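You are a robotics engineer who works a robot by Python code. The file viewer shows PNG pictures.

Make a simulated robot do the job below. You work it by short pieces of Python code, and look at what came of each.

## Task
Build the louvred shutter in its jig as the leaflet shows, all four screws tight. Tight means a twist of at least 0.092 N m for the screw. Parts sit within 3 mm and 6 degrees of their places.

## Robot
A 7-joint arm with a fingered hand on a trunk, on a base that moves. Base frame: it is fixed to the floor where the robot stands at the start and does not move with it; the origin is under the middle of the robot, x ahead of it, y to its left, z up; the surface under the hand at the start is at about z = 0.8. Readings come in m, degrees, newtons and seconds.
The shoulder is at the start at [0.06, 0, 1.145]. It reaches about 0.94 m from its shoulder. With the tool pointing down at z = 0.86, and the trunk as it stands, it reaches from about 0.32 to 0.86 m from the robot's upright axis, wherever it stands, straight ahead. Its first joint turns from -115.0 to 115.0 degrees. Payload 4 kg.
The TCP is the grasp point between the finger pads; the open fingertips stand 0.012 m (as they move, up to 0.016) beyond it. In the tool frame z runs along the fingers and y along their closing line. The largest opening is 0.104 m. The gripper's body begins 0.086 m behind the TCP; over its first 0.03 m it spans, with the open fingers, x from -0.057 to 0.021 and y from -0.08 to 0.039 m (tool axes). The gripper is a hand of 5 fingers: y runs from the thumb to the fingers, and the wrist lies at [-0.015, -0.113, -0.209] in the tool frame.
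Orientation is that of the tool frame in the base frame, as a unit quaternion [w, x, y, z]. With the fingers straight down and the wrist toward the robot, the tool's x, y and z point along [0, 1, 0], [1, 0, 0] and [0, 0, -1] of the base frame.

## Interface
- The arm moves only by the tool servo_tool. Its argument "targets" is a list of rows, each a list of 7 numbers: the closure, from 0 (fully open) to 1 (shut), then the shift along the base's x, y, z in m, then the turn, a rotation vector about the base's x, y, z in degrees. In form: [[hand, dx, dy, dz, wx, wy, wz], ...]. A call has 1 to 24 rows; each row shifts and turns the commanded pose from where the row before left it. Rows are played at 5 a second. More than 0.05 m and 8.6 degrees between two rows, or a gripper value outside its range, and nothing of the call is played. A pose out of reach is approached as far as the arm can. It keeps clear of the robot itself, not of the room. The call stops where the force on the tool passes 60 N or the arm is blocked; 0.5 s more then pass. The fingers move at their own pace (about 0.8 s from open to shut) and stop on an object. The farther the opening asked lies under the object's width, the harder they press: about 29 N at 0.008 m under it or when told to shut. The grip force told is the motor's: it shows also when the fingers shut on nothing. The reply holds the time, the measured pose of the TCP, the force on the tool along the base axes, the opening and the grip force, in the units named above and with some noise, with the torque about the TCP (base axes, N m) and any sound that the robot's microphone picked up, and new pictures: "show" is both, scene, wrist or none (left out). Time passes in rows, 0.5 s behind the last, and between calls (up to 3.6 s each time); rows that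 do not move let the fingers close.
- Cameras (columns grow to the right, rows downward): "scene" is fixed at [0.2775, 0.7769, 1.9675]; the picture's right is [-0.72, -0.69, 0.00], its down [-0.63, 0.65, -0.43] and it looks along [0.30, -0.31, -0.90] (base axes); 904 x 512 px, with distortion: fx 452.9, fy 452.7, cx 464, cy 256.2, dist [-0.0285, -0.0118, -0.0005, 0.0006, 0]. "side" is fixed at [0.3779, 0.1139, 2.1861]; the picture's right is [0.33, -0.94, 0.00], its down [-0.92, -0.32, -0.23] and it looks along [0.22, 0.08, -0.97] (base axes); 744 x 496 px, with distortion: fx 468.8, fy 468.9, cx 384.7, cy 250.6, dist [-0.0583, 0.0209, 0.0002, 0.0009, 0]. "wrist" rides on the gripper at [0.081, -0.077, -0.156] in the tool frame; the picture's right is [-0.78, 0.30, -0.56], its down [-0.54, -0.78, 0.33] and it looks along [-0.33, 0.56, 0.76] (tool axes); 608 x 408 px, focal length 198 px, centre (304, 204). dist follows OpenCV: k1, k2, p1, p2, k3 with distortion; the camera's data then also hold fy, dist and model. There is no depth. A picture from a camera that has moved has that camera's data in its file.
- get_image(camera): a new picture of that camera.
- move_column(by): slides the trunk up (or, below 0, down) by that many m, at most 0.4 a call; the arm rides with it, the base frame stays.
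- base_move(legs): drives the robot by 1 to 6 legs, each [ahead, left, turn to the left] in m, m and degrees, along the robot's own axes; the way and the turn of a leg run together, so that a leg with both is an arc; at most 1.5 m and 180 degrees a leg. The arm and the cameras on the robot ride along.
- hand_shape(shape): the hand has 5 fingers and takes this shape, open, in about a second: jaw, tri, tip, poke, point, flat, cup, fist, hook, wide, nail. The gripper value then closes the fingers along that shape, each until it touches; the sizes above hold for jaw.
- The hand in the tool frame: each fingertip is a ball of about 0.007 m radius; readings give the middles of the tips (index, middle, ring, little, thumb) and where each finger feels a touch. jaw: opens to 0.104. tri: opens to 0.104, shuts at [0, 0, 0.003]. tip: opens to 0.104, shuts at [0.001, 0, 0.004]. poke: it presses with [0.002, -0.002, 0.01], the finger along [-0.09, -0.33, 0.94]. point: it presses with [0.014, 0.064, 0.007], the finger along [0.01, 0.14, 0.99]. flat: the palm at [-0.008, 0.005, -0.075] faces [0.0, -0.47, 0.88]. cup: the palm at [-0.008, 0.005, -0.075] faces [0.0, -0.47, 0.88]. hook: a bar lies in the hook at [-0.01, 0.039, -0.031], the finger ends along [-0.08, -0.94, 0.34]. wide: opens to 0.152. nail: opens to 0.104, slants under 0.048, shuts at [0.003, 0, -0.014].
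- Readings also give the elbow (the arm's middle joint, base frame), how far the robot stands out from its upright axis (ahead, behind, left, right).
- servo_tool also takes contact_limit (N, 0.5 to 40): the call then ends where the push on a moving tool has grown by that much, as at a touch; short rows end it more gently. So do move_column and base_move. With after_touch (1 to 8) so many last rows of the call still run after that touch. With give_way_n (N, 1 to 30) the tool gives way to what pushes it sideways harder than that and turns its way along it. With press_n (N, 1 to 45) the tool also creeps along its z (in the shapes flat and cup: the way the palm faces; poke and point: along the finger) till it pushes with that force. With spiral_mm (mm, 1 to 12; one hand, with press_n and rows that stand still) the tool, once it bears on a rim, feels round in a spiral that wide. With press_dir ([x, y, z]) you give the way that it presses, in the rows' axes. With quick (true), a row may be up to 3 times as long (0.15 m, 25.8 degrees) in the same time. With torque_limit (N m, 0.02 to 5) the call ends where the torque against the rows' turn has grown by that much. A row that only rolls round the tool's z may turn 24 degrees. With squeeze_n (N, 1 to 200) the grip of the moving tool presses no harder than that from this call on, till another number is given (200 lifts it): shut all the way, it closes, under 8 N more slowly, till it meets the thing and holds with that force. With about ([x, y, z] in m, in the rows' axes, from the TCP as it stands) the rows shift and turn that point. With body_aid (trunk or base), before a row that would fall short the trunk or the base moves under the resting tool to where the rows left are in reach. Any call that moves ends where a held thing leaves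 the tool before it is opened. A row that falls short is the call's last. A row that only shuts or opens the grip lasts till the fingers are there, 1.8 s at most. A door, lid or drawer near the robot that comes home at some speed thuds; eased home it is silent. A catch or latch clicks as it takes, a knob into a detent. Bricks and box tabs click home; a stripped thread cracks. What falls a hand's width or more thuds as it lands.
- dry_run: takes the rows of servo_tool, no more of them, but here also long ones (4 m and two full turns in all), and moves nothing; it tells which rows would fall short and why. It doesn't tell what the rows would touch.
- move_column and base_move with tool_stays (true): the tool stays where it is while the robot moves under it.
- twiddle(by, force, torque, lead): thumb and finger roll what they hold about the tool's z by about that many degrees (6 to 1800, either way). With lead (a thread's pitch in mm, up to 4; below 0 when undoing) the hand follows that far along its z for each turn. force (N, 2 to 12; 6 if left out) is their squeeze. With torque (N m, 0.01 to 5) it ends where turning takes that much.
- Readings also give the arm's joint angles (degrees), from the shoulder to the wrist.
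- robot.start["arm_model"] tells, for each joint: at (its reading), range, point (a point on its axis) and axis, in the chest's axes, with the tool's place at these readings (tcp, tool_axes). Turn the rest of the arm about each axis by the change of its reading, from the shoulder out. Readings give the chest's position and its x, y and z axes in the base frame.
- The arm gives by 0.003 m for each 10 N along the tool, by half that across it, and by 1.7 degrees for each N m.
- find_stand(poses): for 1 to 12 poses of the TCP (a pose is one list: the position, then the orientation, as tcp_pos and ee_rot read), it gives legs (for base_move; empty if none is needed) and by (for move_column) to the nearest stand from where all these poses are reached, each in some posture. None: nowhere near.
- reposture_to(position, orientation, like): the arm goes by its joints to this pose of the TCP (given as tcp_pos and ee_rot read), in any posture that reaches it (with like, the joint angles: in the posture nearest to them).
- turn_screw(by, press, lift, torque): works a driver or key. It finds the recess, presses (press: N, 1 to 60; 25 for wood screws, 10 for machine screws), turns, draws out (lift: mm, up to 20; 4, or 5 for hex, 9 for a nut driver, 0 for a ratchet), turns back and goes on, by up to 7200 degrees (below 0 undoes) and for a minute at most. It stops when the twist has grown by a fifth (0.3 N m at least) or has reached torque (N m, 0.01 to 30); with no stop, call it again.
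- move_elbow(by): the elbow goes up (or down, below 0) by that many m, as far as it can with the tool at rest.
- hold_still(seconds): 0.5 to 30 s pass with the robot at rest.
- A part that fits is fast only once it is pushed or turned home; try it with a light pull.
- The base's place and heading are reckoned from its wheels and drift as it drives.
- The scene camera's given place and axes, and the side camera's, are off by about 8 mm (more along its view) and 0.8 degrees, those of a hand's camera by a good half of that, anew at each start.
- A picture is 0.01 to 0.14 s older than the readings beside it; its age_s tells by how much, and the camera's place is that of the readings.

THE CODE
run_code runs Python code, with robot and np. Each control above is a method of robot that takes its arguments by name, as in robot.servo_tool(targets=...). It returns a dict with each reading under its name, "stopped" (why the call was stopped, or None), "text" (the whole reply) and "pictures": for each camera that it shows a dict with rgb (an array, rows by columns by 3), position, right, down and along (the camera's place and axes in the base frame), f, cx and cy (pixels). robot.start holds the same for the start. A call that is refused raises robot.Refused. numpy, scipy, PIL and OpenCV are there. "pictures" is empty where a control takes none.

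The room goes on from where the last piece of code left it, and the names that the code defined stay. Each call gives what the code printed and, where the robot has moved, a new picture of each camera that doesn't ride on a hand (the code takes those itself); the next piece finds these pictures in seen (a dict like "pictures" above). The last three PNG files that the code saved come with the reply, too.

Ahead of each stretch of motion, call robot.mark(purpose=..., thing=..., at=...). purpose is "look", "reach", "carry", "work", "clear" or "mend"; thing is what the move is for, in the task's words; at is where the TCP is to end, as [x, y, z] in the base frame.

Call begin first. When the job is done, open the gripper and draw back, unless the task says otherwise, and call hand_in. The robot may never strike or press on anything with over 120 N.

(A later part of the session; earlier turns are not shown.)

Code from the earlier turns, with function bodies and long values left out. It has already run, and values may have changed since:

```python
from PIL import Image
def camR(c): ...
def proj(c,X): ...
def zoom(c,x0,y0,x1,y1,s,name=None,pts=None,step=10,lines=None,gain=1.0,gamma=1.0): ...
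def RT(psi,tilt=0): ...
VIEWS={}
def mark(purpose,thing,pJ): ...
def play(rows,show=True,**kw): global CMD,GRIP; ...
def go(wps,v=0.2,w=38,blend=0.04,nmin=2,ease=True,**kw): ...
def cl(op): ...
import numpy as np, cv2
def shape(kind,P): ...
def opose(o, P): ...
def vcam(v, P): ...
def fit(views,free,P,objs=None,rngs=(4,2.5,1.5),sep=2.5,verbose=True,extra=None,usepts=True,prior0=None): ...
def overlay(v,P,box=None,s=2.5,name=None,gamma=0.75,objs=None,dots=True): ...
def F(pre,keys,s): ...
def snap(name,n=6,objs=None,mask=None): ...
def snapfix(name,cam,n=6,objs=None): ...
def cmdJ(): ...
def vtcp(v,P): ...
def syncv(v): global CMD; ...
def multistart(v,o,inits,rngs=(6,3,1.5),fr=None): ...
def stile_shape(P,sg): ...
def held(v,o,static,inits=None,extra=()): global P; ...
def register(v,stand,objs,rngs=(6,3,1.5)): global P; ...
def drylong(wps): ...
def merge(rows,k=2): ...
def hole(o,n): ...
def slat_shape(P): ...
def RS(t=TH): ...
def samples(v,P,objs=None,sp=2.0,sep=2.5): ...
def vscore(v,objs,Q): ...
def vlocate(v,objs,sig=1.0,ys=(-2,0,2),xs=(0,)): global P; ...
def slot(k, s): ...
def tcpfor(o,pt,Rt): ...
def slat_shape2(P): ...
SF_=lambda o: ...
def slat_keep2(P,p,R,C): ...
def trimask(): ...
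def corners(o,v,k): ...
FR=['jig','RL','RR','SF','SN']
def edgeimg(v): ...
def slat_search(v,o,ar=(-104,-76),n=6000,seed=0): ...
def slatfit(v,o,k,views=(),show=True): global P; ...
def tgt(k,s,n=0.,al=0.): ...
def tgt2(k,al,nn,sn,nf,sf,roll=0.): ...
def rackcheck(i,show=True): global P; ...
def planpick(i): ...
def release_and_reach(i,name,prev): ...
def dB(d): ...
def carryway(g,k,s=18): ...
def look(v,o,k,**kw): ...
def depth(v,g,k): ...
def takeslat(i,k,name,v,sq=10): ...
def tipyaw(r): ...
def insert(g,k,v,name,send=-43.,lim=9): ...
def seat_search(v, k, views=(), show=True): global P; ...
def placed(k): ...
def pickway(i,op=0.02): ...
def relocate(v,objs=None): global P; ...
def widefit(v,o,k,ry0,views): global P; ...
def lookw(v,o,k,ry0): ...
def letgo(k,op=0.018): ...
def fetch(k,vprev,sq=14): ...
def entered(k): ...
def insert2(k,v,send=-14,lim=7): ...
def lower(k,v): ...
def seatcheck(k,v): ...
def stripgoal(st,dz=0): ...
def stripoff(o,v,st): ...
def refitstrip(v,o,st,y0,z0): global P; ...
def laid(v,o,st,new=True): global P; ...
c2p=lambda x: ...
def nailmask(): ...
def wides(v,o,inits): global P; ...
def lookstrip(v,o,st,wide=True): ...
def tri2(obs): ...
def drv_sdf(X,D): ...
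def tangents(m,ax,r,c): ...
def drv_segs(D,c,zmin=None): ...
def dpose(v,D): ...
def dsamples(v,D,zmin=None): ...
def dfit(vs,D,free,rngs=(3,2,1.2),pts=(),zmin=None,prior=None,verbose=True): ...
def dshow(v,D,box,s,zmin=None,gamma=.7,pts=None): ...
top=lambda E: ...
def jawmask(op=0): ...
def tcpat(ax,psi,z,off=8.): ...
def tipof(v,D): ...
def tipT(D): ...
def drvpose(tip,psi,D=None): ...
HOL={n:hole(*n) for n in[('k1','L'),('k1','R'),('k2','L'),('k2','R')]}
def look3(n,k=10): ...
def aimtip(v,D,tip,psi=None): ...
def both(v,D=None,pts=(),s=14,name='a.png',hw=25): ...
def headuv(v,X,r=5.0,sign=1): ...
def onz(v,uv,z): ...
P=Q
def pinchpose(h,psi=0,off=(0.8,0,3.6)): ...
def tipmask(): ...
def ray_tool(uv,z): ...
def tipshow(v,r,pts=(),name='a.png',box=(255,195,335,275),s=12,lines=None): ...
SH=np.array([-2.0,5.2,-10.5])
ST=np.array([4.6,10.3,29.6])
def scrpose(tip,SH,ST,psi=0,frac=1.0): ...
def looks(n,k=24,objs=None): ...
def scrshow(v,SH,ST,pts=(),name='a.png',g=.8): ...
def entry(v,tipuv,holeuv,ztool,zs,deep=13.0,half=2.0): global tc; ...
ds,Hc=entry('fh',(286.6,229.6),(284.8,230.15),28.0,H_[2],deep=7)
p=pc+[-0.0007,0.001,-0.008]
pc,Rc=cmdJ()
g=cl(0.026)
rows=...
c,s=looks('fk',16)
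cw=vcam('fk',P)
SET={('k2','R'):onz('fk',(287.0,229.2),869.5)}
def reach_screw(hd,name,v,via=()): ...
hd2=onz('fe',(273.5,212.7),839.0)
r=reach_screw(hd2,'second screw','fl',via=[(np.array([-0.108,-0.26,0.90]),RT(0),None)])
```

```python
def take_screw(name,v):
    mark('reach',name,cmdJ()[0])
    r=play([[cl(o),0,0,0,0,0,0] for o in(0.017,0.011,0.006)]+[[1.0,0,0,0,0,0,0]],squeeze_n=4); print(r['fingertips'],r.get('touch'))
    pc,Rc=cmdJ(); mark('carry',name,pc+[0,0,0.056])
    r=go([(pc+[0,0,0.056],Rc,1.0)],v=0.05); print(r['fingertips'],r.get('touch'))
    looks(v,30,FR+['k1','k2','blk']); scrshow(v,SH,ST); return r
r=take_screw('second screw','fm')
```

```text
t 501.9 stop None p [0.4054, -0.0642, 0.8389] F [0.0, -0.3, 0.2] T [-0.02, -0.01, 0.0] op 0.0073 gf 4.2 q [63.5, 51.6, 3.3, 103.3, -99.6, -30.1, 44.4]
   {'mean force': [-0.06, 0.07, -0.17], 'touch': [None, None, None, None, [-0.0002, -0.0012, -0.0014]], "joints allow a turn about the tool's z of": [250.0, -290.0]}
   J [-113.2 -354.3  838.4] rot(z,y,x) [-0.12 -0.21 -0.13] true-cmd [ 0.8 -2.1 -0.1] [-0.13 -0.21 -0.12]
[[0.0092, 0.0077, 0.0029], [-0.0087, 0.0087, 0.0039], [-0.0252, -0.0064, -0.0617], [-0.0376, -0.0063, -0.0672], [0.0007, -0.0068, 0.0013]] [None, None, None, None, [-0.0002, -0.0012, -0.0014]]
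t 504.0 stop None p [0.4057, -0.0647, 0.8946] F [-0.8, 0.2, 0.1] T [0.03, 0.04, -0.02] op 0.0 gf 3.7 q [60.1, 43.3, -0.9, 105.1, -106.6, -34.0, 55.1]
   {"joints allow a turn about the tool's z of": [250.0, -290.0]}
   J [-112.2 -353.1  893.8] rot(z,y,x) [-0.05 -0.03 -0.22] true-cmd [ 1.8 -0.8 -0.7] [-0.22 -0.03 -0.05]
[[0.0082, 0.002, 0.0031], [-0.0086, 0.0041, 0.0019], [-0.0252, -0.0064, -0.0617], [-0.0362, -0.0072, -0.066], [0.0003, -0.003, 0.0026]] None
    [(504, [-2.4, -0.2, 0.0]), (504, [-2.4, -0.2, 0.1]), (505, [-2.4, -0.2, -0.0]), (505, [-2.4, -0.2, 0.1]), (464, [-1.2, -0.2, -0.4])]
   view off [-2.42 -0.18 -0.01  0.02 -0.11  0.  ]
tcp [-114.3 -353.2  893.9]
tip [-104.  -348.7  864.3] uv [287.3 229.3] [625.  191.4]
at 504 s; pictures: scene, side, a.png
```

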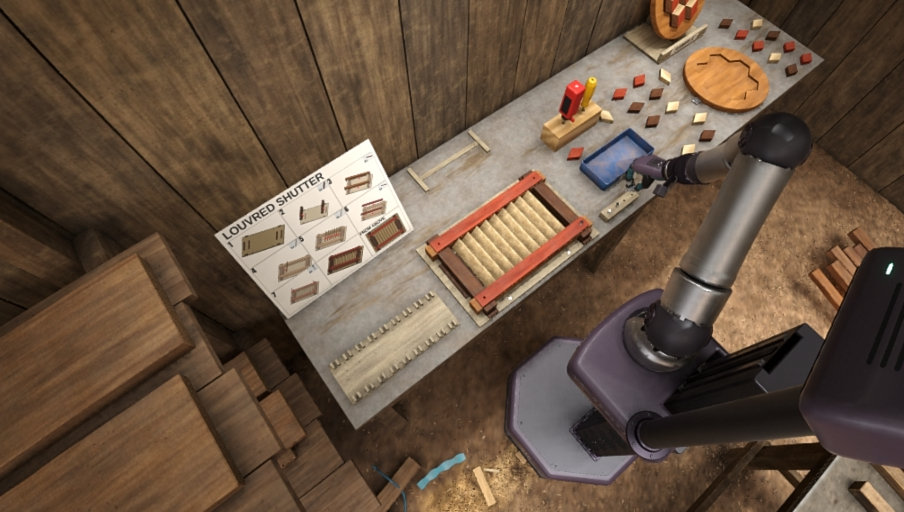

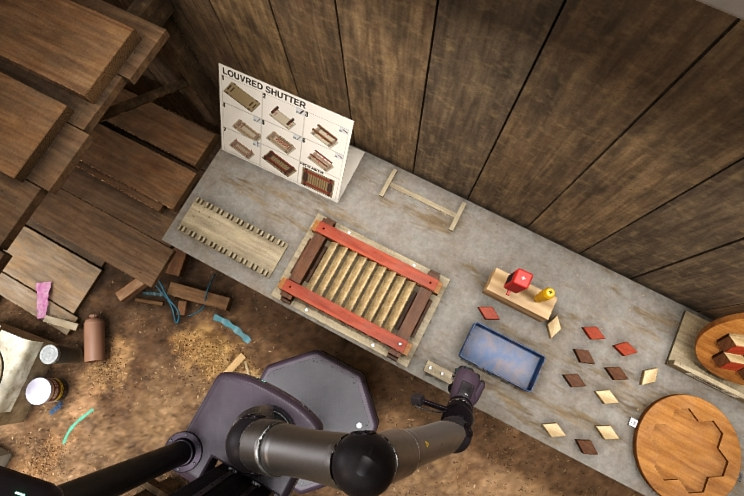

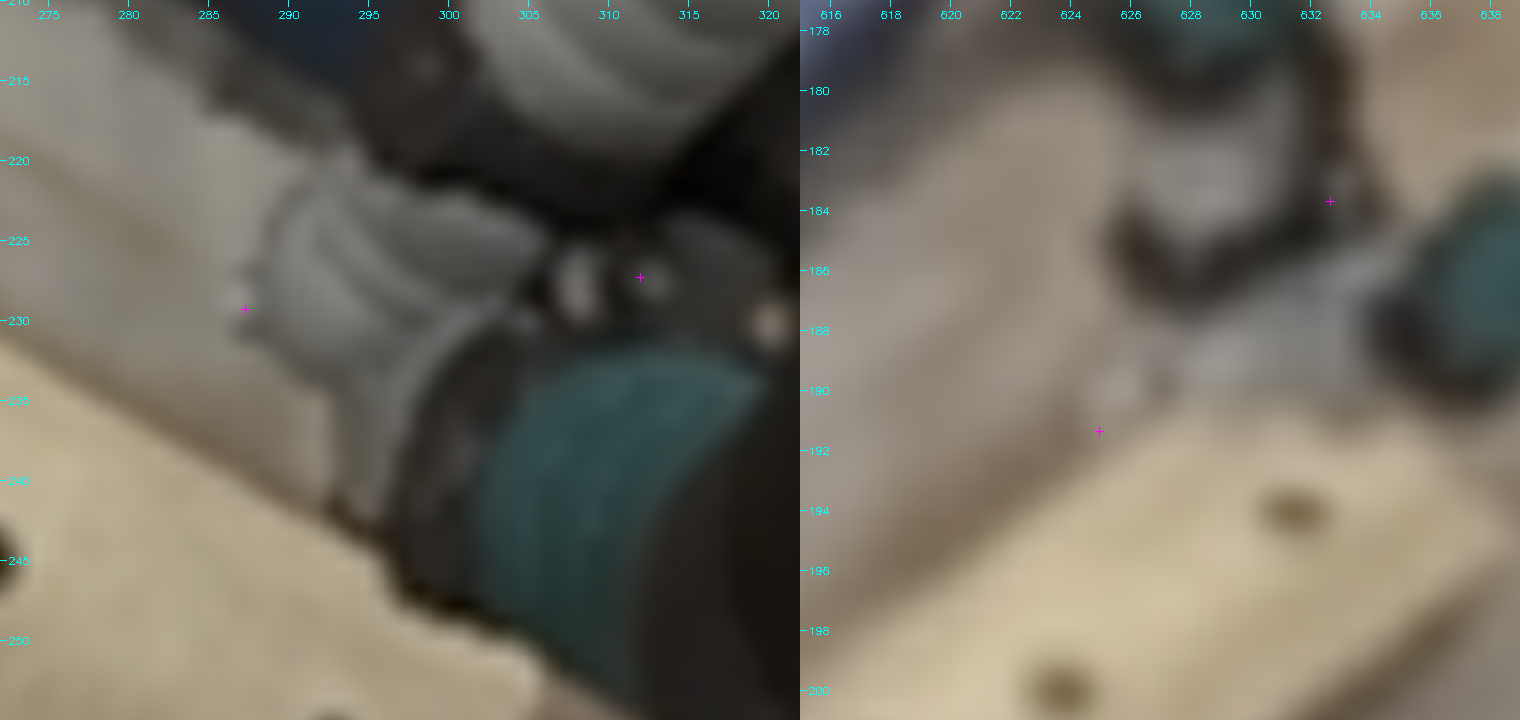

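```python
ST=np.array([5.6,9.2,29.6])
def carry_screw(name,key,vprev,v,via=(),psi=0):
    syncv(vprev); H_=HOL[key]
    p1,R1=scrpose(H_+[0,0,26],SH,ST,psi); p2,R2=scrpose(H_+[0,0,7],SH,ST,psi)
    w=[(*scrpose(x,SH,ST,psi,f),1.0) for x,f in via]+[(p1,R1,1.0),(p2,R2,1.0)]
    t=drylong([x[:2] for x in w]+[(p2-[0,0,0.025],R2)])['text']; print(t[:200])
    if not t.startswith('every'): return
    mark('carry',name,p2)
    r=go(w,v=0.15,blend=0.015); print(r['fingertips'],r.get('touch'))
    looks(v); scrshow(v,SH,ST,[H_]); print('hole uv',proj(vcam(v,P),H_[None])); return r
r=carry_screw('second screw',('k1','R'),'fm','fn')
```

```text
seen-cmd [-0.33 -0.97 -0.63] [-0.2  -0.14 -0.05]
every row is in reach
fingertips at the last pose, as now bent (base frame): [[0.636, 0.092, 0.863], [0.636, 0.075, 0.866], [0.632, 0.072, 0.933], [0.63, 0.062, 0.94], [0.63, 0.085, 0.866]]
t 507.1 stop None p [0.6337, 0.0851, 0.8927] F [-0.7, -0.7, 0.5] T [0.0, 0.02, 0.0] op 0.0 gf 3.9 q [10.4, 46.6, -12.2, 97.4, -109.9, -9.5, 93.1]
   {"joints allow a turn about the tool's z of": [30.0, -330.0]}
   J [  94.5 -177.4  891.3] rot(z,y,x) [  0.53   5.6  -10.59] true-cmd [ 2.  -1.5  0. ] [ 0.15  0.   -0.  ]
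[[0.0082, 0.002, 0.0031], [-0.0086, 0.0041, 0.0019], [-0.0252, -0.0064, -0.0617], [-0.0356, -0.007, -0.0682], [0.0003, -0.003, 0.0026]] None
    [(697, [-0.6, 2.1, 0.3]), (697, [-0.6, 2.1, 0.3]), (698, [-0.6, 2.1, 0.3]), (697, [-0.6, 2.1, 0.3]), (697, [-0.6, 2.1, 0.3])]
   view off [-0.63  2.1   0.26  0.02 -0.01  0.05]
tcp [  93.9 -175.2  891.5]
tip [ 100.2 -175.2  860.7] uv [286.2 229.7] [533.3 176. ]
hole uv [[282.41814896 231.56859898]]
at 507 s; pictures: scene, side, a.png
```

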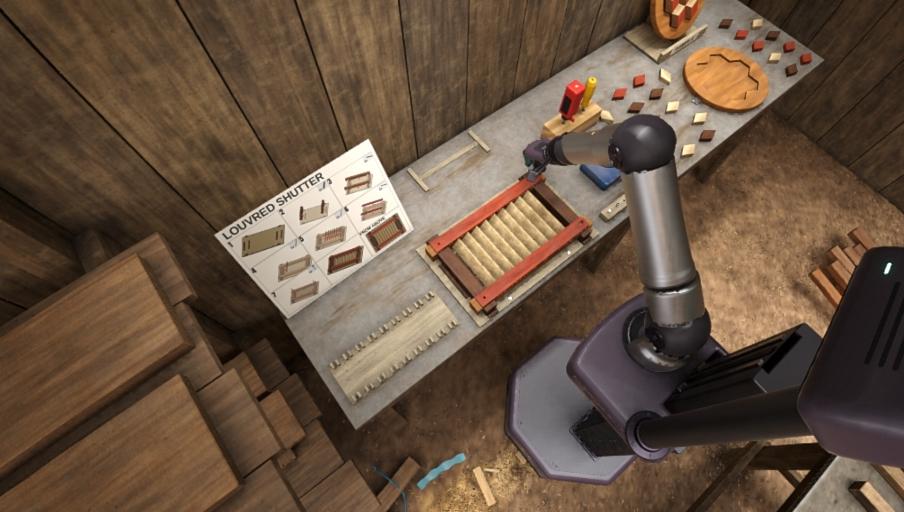

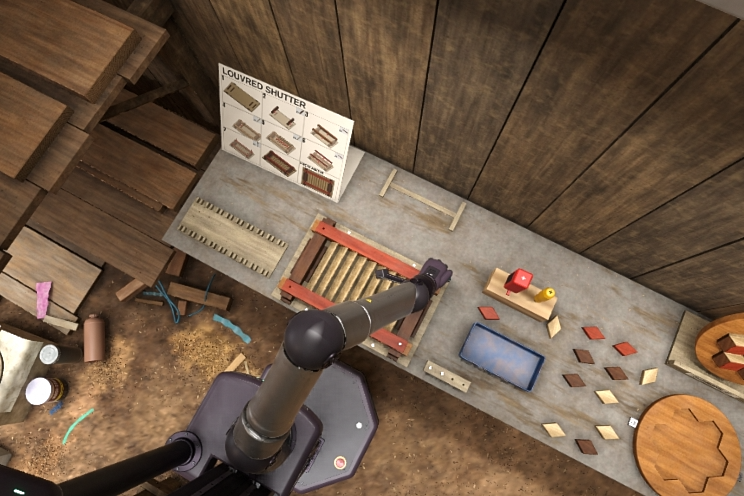

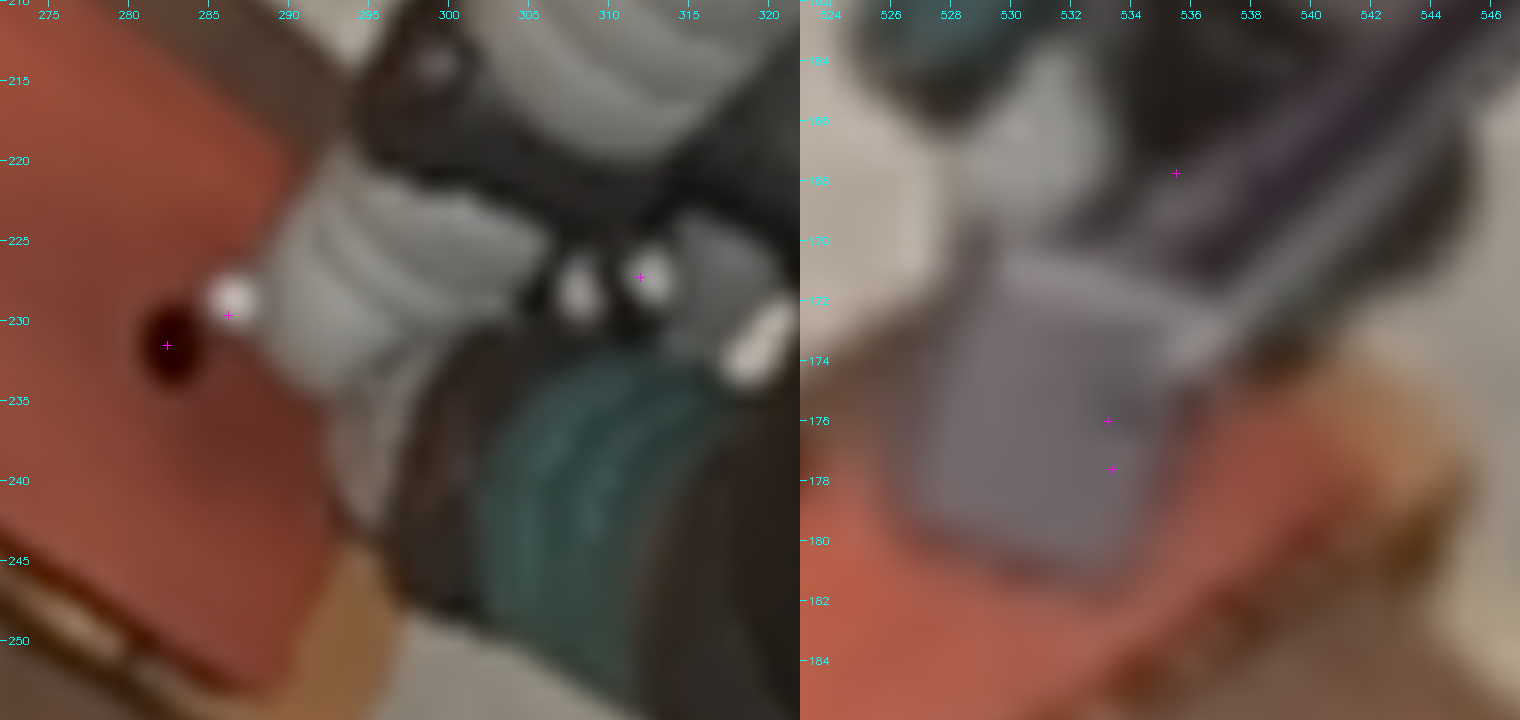

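```python
def enter(name,key,vprev,v,tipuv,holeuv):
    global Hc
    ds,Hc=entry(vprev,tipuv,holeuv,28.0,HOL[key][2],deep=7); print(HOL[key],np.round(np.array(ds)*1000,1))
    pc,Rc=cmdJ(); mark('carry',name,pc+ds[-1])
    r=go([(pc+d_,Rc,1.0) for d_ in ds],v=0.012,blend=0.0,ease=False,contact_limit=3); print(r['fingertips'],r.get('touch'))
    looks(v,12); scrshow(v,SH,ST,[Hc]); return r
r=enter('second screw',('k1','R'),'fn','fo',(286.5,228.7),(282.7,231.6))
```

```text
point [ 100.7 -174.1  862. ] tool [ 6.39  9.6  28.  ] hole [  98.8 -176.3  853.4] ray [ 0.43 -0.6  -1.  ]
[  98.67780642 -175.98352314  853.42046915] [[ -2.7  -1.   -6.6]
 [ -1.4  -2.9  -9.8]
 [ -1.9  -2.2 -13.6]
 [ -1.9  -2.2 -15.6]]
t 509.1 stop None p [0.6335, 0.0829, 0.8762] F [-0.3, 0.5, -0.2] T [-0.02, 0.02, 0.01] op 0.0 gf 3.5 q [15.4, 48.0, -5.8, 97.2, -109.0, -5.8, 89.2]
   {"joints allow a turn about the tool's z of": [180.0, -330.0]}
   J [  92.7 -178.2  877.3] rot(z,y,x) [  0.45   5.65 -10.44] true-cmd [ 2.1 -0.   1.6] [ 0.29  0.03 -0.09]
[[0.0082, 0.002, 0.0031], [-0.0086, 0.0041, 0.0019], [-0.0252, -0.0064, -0.0617], [-0.0356, -0.007, -0.0682], [0.0003, -0.003, 0.0026]] None
    [(672, [-0.7, 1.1, -0.9]), (669, [-0.7, 1.1, -0.9]), (671, [-0.7, 1.1, -0.9]), (669, [-0.7, 1.1, -0.9]), (672, [-0.7, 1.1, -0.8])]
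   view off [-0.75  1.13 -0.85 -0.03 -0.01  0.09]
tcp [  92.2 -177.   876.5]
tip [  98.4 -177.   845.6] uv [286.3 229.7] [533.3 179. ]
at 509 s; pictures: scene, side, a.png
```

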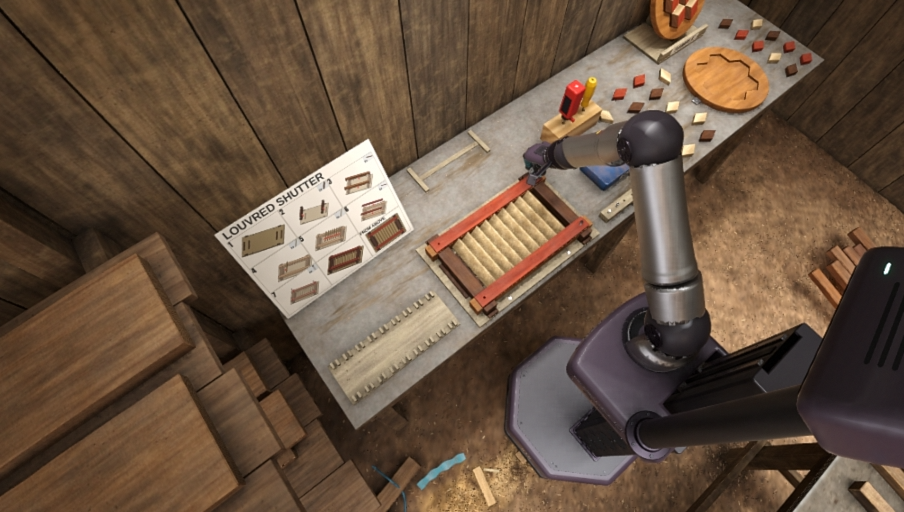

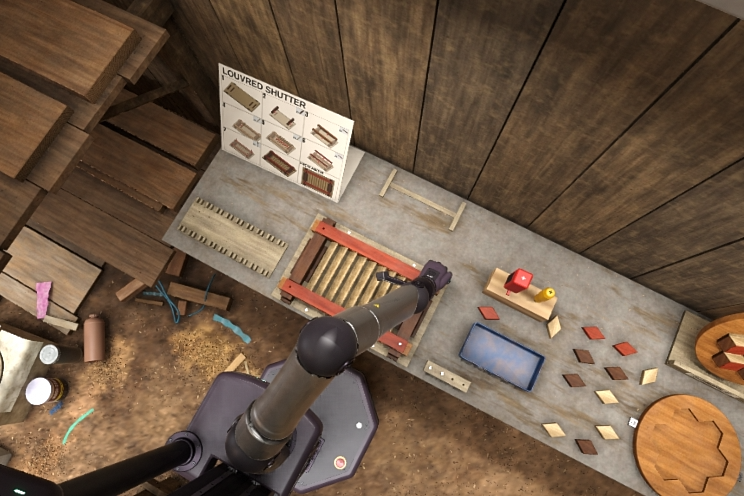

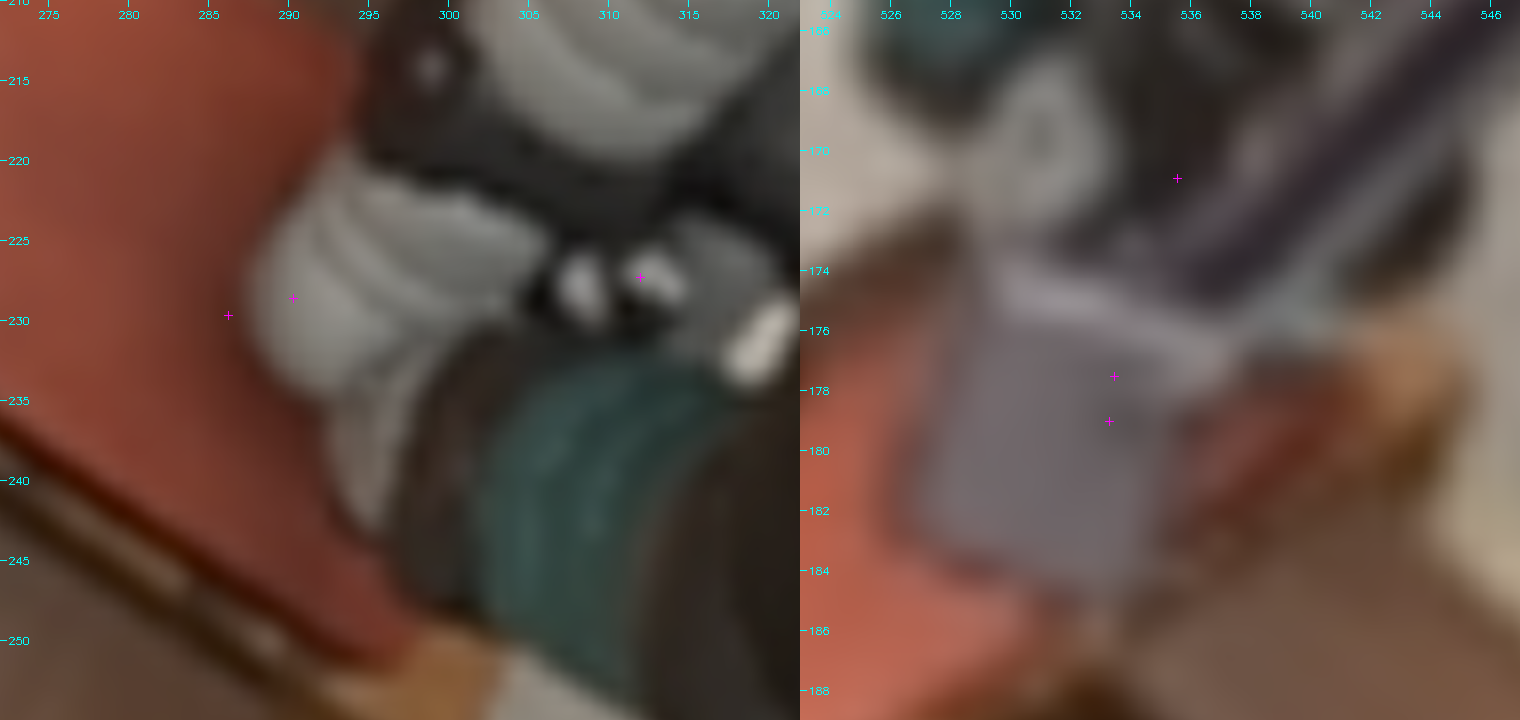

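```python
def set_screw(name,key,vprev,v):
    pt,Rt=vtcp(vprev,P); hd=pt+Rt@SH; d=np.r_[np.clip(0.7*(Hc-hd)[:2],-1.2,1.2),869.3-pt[2]]/1000; print('d',d*1000)
    pc,Rc=cmdJ(); mark('carry',name,pc+d); g=cl(0.026)
    r=go([(pc+d,Rc,1.0)],v=0.014,ease=False); print(r.get('touch'))
    mark('clear',name,pc+d+[0,0,0.03])
    r=play([[cl(0.008),0,0,0.0003,0,0,0],[cl(0.016),0,0,0.0005,0,0,0],[g,0,0,0.0007,0,0,0],[g,0,0,0.001,0,0,0],[g,0,0,0.006,0,0,0],[g,0,0,0.011,0,0,0],[g,0,0,0.011,0,0,0]])
    c,s=looks(v,16); cw=vcam(v,P)
    Image.fromarray(zoom(c,245,195,335,275,12,step=10,gamma=.8,pts=proj(cw,np.array([Hc+[0,0,z] for z in(0,5,10,15,20,25)])))).save('a.png')
    HSEEN[key]=Hc.copy(); return r
HSEEN={('k2','R'):np.array([-97.73,-175.82,853.63])}
r=set_screw('second screw',('k1','R'),'fo','fp')
```

```text
d [ 0.31603056  0.56157514 -7.22924037]
t 510.2 stop stopped in row 3: the held thing left the tool; the commanded pose is now the measured one p [0.631, 0.0826, 0.8725] F [-0.5, 0.6, 0.2] T [0.0, -0.01, 0.0] op 0.0 gf 4.0 q [16.9, 48.4, -3.9, 97.2, -108.3, -4.6, 87.5]
   {"joints allow a turn about the tool's z of": [180.0, -330.0], 'stopped in row 3': 'the held thing left the tool; the commanded pose is now the measured one'}
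   J [  91.6 -178.9  872.6] rot(z,y,x) [  0.57   5.59 -10.53] true-cmd [-1.2 -0.2  0.1] [-0.06  0.12  0.16]
None
t 513.1 stop None p [0.6301, 0.0846, 0.9033] F [0.3, -0.4, -0.7] T [0.01, 0.01, 0.02] op 0.0268 gf 0.1 q [8.4, 45.2, -15.2, 97.9, -111.6, -11.5, 95.8]
   {"joints allow a turn about the tool's z of": [40.0, -330.0]}
   J [  93.  -178.5  902.9] rot(z,y,x) [  0.41   5.53 -10.51] true-cmd [ 0.2  0.3 -0.1] [-0.05  0.03  0.01]
    [(447, [-1.5, 1.7, -0.0]), (448, [-1.4, 1.7, -0.0]), (451, [-1.4, 1.7, -0.0]), (446, [-1.5, 1.7, -0.0]), (443, [-0.7, 1.1, -0.8])]
   view off [-1.38  1.67 -0.03 -0.01  0.05  0.1 ]
tcp [  91.7 -176.7  902.8]
at 513 s; pictures: scene, side, a.png
```

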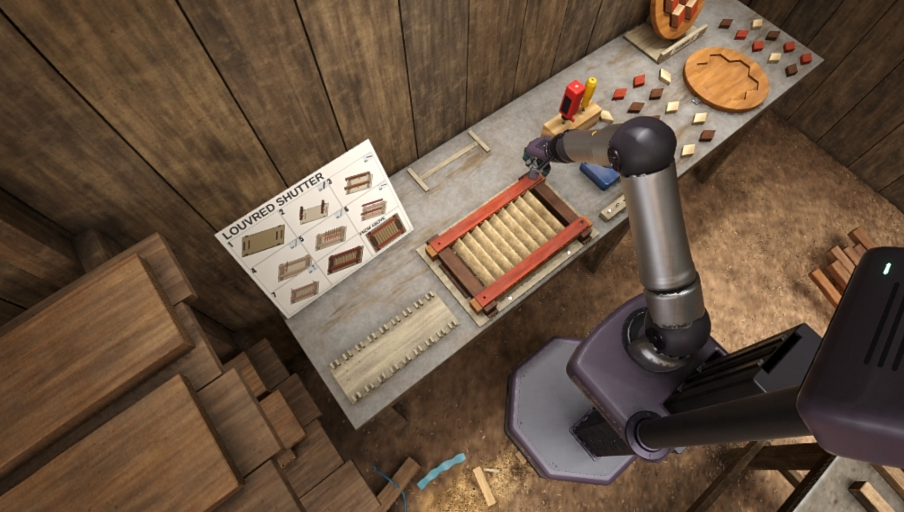

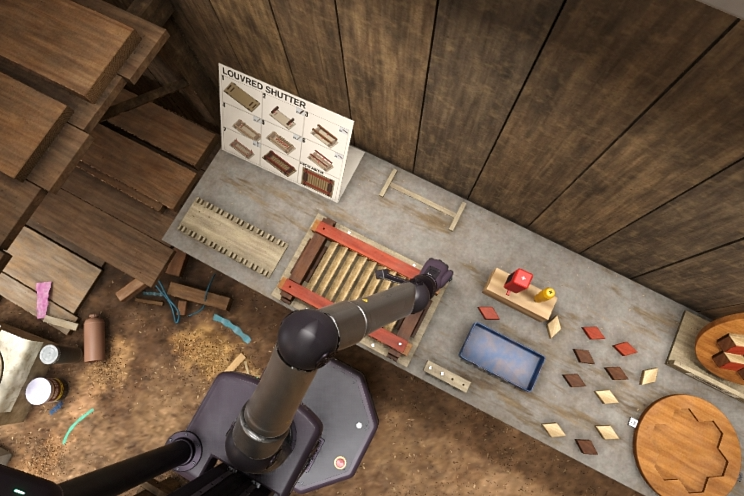

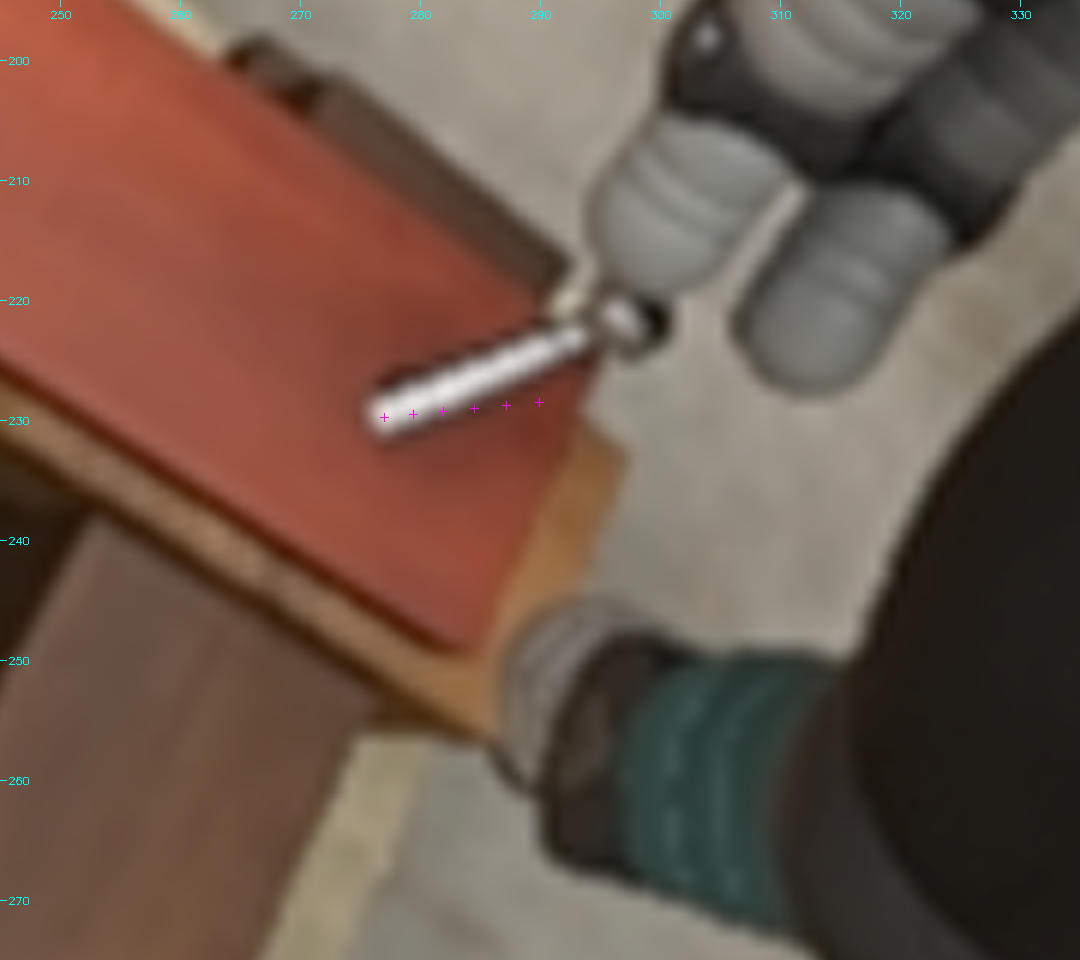

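```python
c,s=looks('fp',30); cw=vcam('fp',P)
for z in(878,882,885,888): 
    X=onz('fp',(297.8,221.9),z); d_=X-Hc; print(z,np.round(X,1),round(np.linalg.norm(d_),1),round(np.degrees(np.arccos(d_[2]/np.linalg.norm(d_))),1))
d=snapfix('fpD','side',16)
res=[]
for v,c_ in VIEWS.items():
    if c_.get('cam') in('S','D'): continue
    ob=c_.get('objs',[])
    if 'SF' not in ob or 'k1' in ob: continue
    cc=vcam(v,P); X=hole('SF','R'); q=(X-cc['position'])@camR(cc).T
    if q[2]<20: continue
    u=proj(cc,X[None])[0]
    if 15<u[0]<593 and 15<u[1]<393 and (c_.get('mask') is None or c_['mask'][int(u[1]),int(u[0])]==0): res.append((round(np.linalg.norm(q)),v,u))
res.sort(key=lambda x:x[0]); print([(a,b) for a,b,_ in res[:8]])
th=np.linspace(0,2*np.pi,30); ims=[]
for _,v,u in res[:6]:
    ims.append(zoom(VIEWS[v],u[0]-12,u[1]-12,u[0]+13,u[1]+13,16,step=5,lines=[proj(vcam(v,P),hole('SF','R')+np.c_[3*np.cos(th),3*np.sin(th),0*th])])[:384,:384])
Image.fromarray(np.vstack([np.hstack(ims[:3]),np.hstack(ims[3:6])])).save('a.png')
overlay('fp',P,(215,170,335,290),8,'b.png',objs=['SF','k1','RR'])
Image.fromarray(zoom(c,268,210,310,240,28,step=5,gamma=.9)).save('c.png')
```

```text
[(448, [-1.5, 1.7, 0.0]), (448, [-1.4, 1.7, -0.0]), (449, [-1.4, 1.7, -0.0]), (447, [-1.5, 1.7, -0.0]), (443, [-0.7, 1.1, -0.8])]
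   view off [-1.37  1.67 -0.04 -0.01  0.05  0.1 ]
tcp [  91.7 -176.7  902.8]
878 [ 111.1 -182.5  878. ] 28.2 29.2
882 [ 109.1 -179.9  882. ] 30.6 20.8
885 [ 107.5 -178.   885. ] 32.8 15.6
888 [ 106. -176.  888.] 35.3 11.7
[(208, 't6'), (208, 'v6'), (212, 'u6'), (218, 'q5'), (220, 'r6'), (228, 'q6'), (230, 'v7'), (230, 'u7')]
at 513 s; pictures: a.png, b.png, c.png
```

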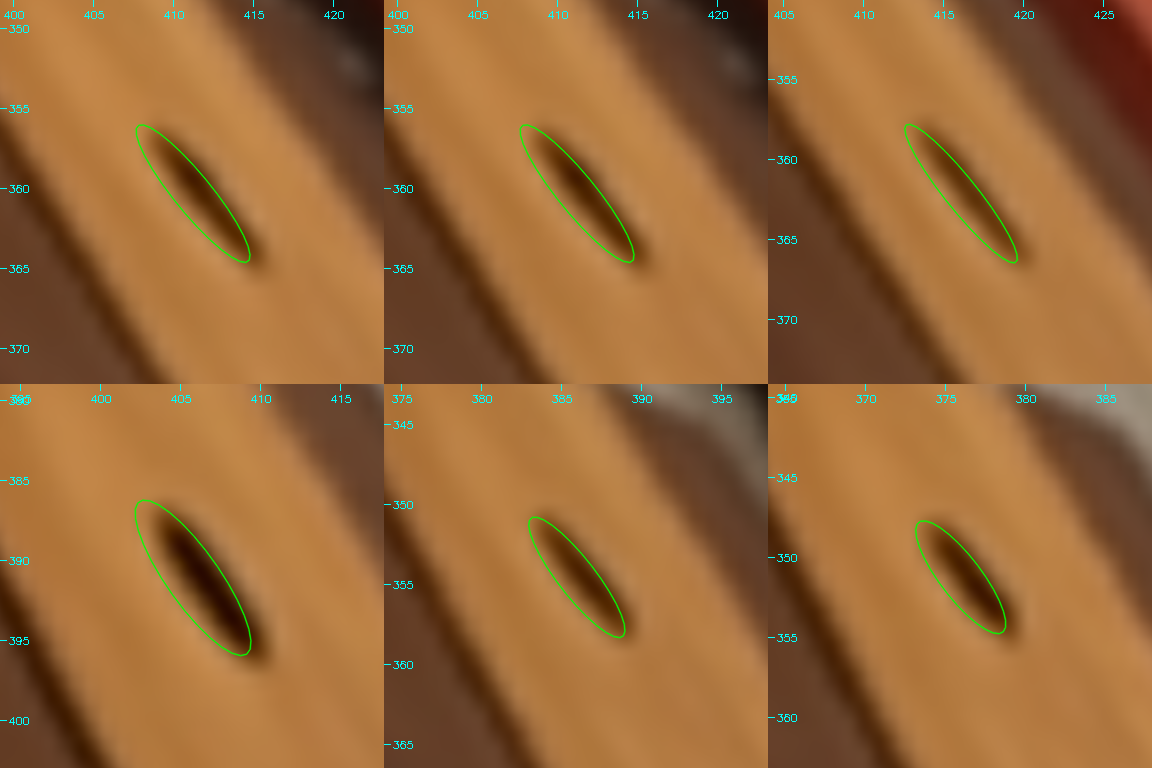

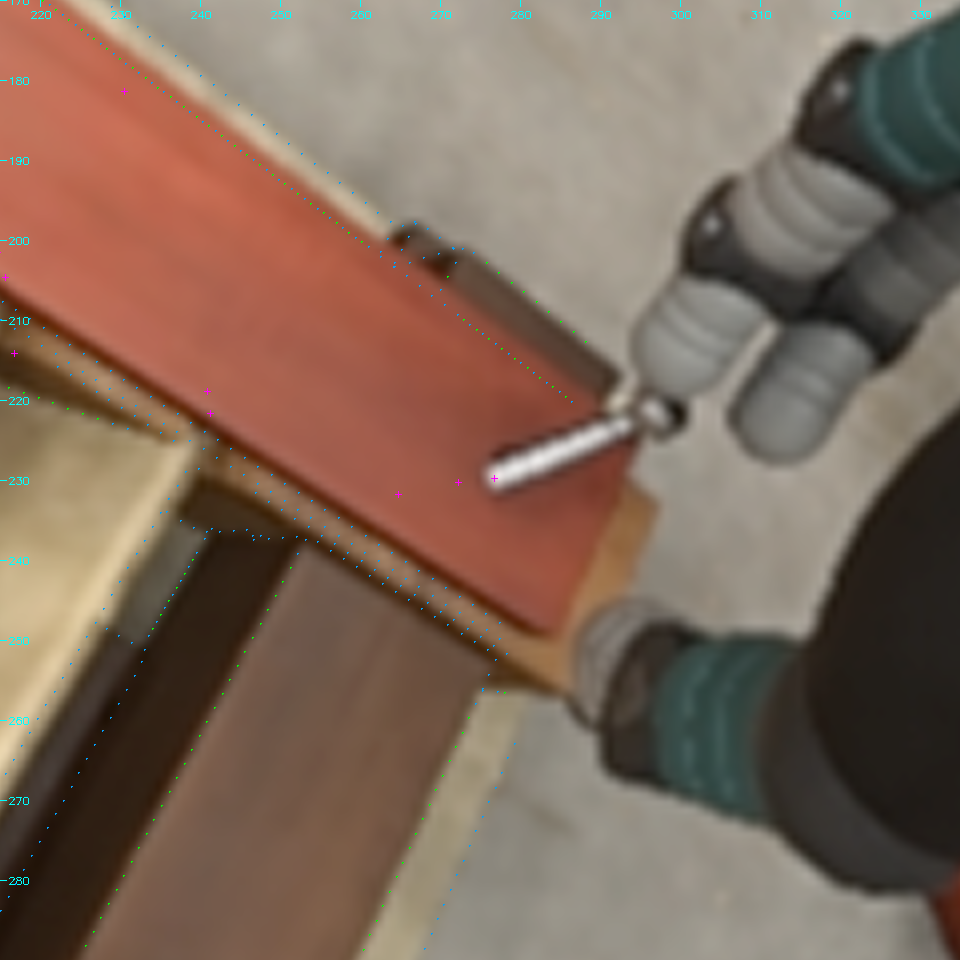

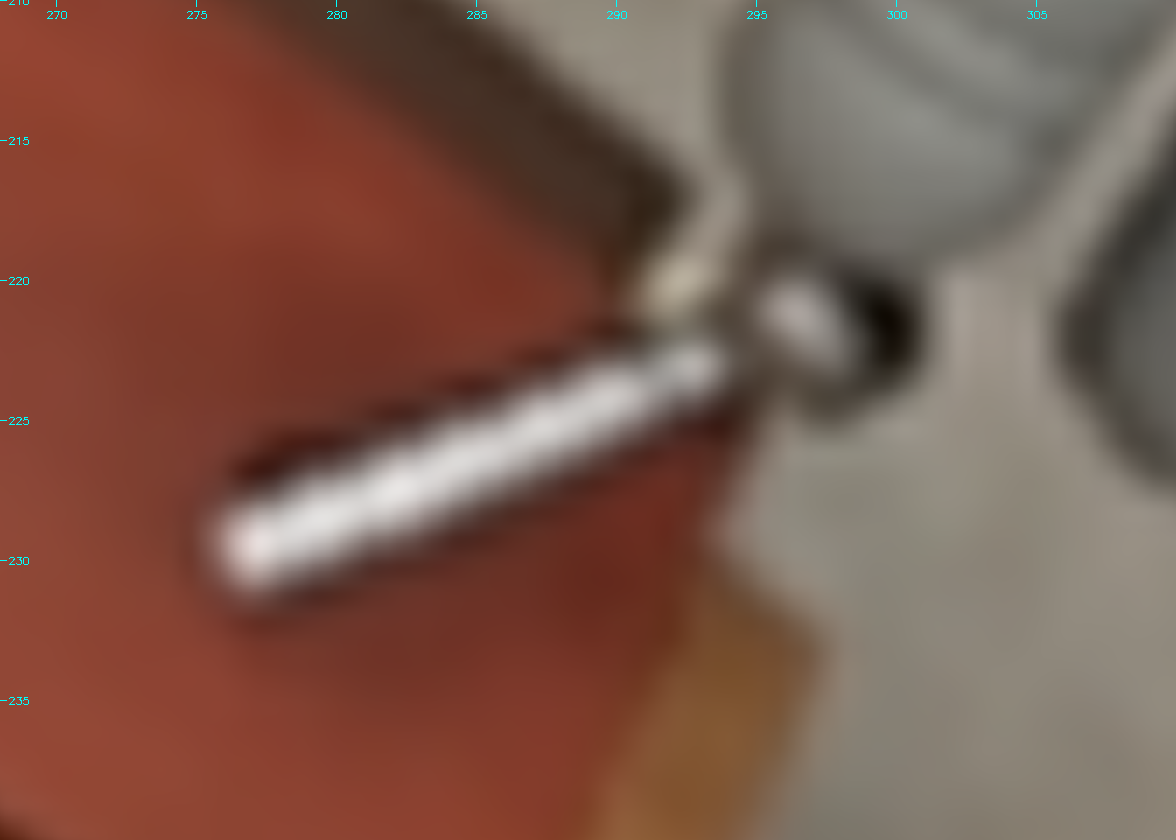

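```python
print([ (o,n,np.round(hole(o,n),1)) for o in('RR','RL') for n in shape('rail',P)[2]])
syncv('fp'); pc,Rc=cmdJ(); pt,Rt=vtcp('fp',P)
axis=np.array([98.0,-175.2]); mid=Rt@(SH*0.5+ST*0.5); p=np.r_[axis-mid[:2],878.5]/1000; print(p)
mark('mend','second screw',p); g=cl(0.046)
r=go([(pc+[0,0,-0.002],Rc,g),(p+[0,0,0.018],Rc,g),(p,Rc,g)],v=0.03,blend=0.002); print(r['fingertips'],r.get('touch'))
c,s=looks('fq',12); tipshow('fq',r,[Hc])
```

```text
[('RR', 'L', array([ -98.2, -175.1,  827.8])), ('RR', 'R', array([  97.3, -175.7,  827.8])), ('RL', 'L', array([-97.2, 175.8, 827.5])), ('RL', 'R', array([ 98.3, 175.4, 827.5]))]
   seen-cmd [-1.12  2.   -0.19] [-0.06  0.08  0.1 ]
[ 0.09177591 -0.17516861  0.8785    ]
t 514.8 stop None p [0.6316, 0.085, 0.8781] F [-0.4, 0.6, 0.0] T [0.02, -0.02, 0.01] op 0.0462 gf 0.1 q [13.9, 47.7, -7.5, 97.4, -107.0, -6.6, 88.2]
   {"joints allow a turn about the tool's z of": [180.0, -330.0]}
   J [  93.  -175.6  879.2] rot(z,y,x) [  0.54   5.7  -10.5 ] true-cmd [ 1.2 -0.4  0.7] [0.03 0.14 0.  ]
[[0.0077, 0.0301, 0.004], [-0.0091, 0.0307, 0.0046], [-0.0255, -0.0062, -0.055], [-0.0355, -0.0071, -0.0613], [0.0001, -0.0315, 0.0027]] None
    [(359, [-0.7, 0.2, -1.0]), (359, [-0.8, 0.2, -0.9]), (363, [-0.6, 0.0, -1.1]), (356, [-0.9, 0.3, -0.8]), (349, [-0.5, -0.1, -1.1])]
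   view off [-0.56  0.04 -1.07 -0.02  0.01 -0.02]
tcp [  92.4 -175.6  878.2]
at 515 s; pictures: scene, side, a.png
```

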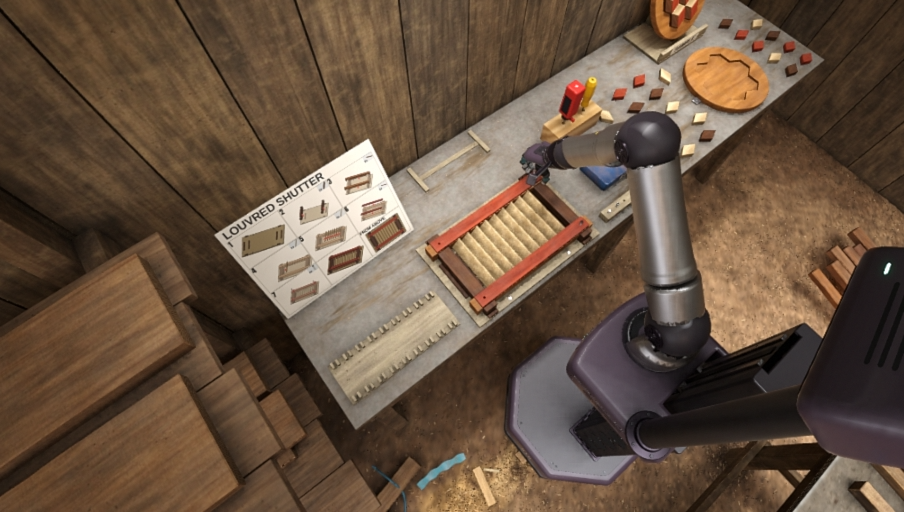

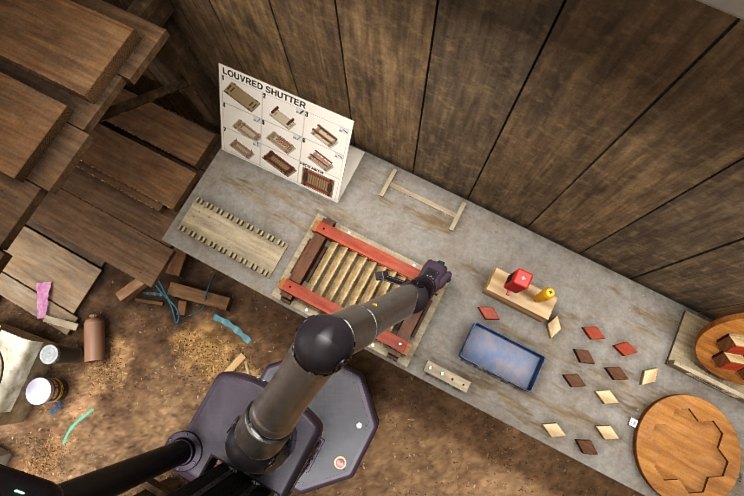

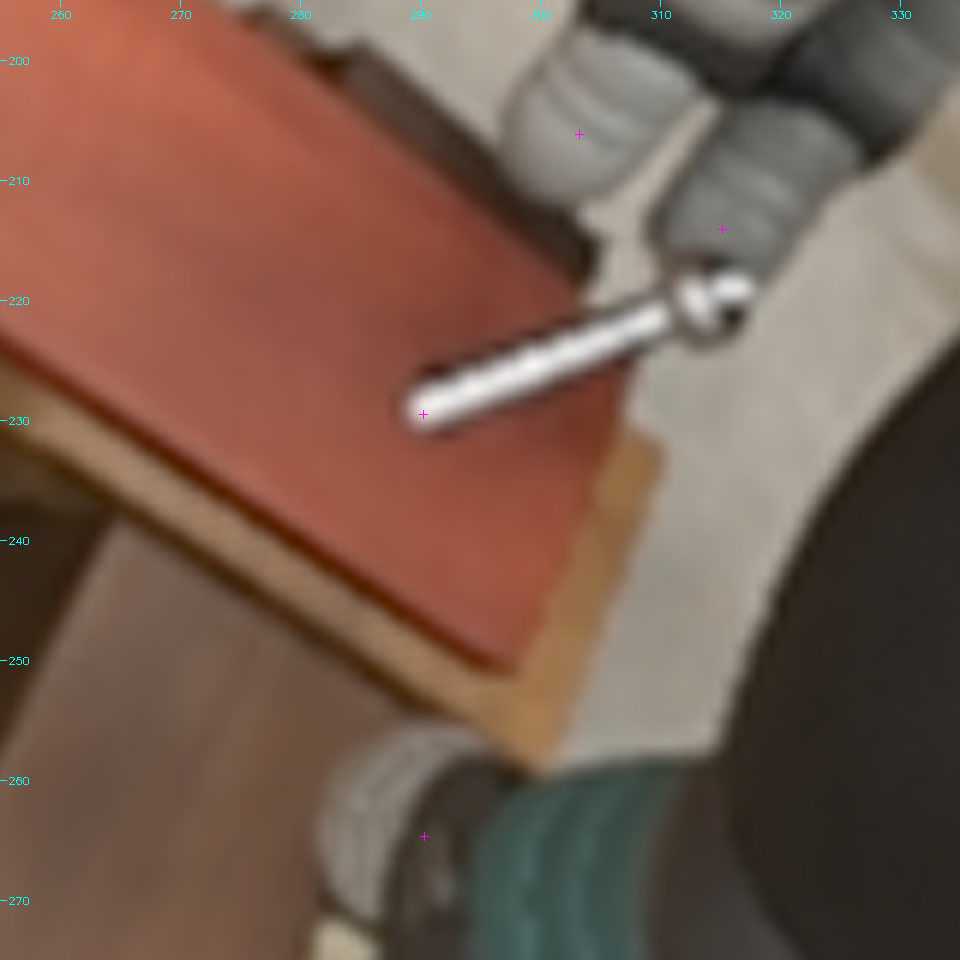

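```python
print({k:round(P[k],2) for k in P if k.startswith('k1.') or k.startswith('k2.') or k.startswith('SF.') or k.startswith('SN.')})
def refit_strip(vs,k='k1',starts=((0,0,0),(1.0,0,0.3),(0.8,-0.8,0.5),(-0.8,0,-0.3))):
    out=[]
    fre={**F(k,'x y',2),**F(k,'a',.6)}
    for v in vs: fre.update({**F('v'+v,'x y z',1.0),**F('v'+v,'rx ry rz',.08)})
    for st in starts:
        Q=dict(P); Q[k+'.x']+=st[0]; Q[k+'.y']+=st[1]; Q[k+'.a']+=st[2]
        Q=fit(vs,fre,Q,objs=FR+['k1','k2'],rngs=(2.0,1.5,1.2),sep=2.0,verbose=False,prior0={x:0 for x in fre if x.startswith('v')})
        p,R=opose(k,Q); hs=[np.round((p+R@h)[:2],1).tolist() for h in shape('strip',Q)[2].values()]
        sc=sum(vscore(v,FR+['k1','k2'],Q) for v in vs); out.append((sc,Q)); print(round(sc),[round(Q[k+'.'+a],2) for a in('x','y','a')],hs,[np.round([Q['v'+v+'.'+a] for a in 'xyz'],1).tolist() for v in vs])
    return max(out,key=lambda x:x[0])[1]
Q0=refit_strip(['fn','fo'],starts=((0,0,0),(1,0,.3)))
Q1=refit_strip(['fp','fq'])
overlay('fq',Q1,(130,100,330,290),6,'a.png',objs=['SF','k1','RR'])
Image.fromarray(np.hstack([zoom(VIEWS[v],225,190,315,275,8,step=10,gamma=.8) for v in('fo','fq')])).save('b.png')
```

```text
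{'SF.x': 98.46, 'SF.y': 0.26, 'SF.a': -0.18, 'SF.z': 0.42, 'SN.x': -97.97, 'SN.y': 1.0, 'SN.a': -0.2, 'SN.z': 0.55, 'k1.x': 98.94, 'k1.y': -0.68, 'k1.a': -0.09, 'k1.z': 47.24, 'k2.x': -97.5, 'k2.y': 0.49, 'k2.a': -0.25, 'k2.z': 47.45}
1494 [99.22, -0.68, -0.17] [[99.8, 174.6], [98.7, -176.0]] [[-0.3, 1.9, 0.1], [-0.5, 1.0, -1.0]]
1494 [99.22, -0.68, -0.17] [[99.7, 174.6], [98.7, -176.0]] [[-0.3, 1.9, 0.1], [-0.5, 1.0, -1.0]]
1583 [100.2, -0.68, 0.21] [[99.6, 174.6], [100.8, -176.0]] [[-1.2, 1.6, -0.1], [-0.7, 0.1, -1.0]]
1583 [100.2, -0.68, 0.21] [[99.5, 174.6], [100.9, -176.0]] [[-1.2, 1.6, -0.1], [-0.7, 0.1, -1.0]]
1582 [100.21, -1.48, 0.22] [[99.5, 173.8], [100.9, -176.8]] [[-1.2, 1.6, -0.1], [-0.7, 0.1, -1.0]]
978 [98.08, -0.68, 0.22] [[97.4, 174.6], [98.7, -176.0]] [[-1.4, 1.6, -0.0], [-0.6, 0.1, -1.0]]
at 515 s; pictures: a.png, b.png
```

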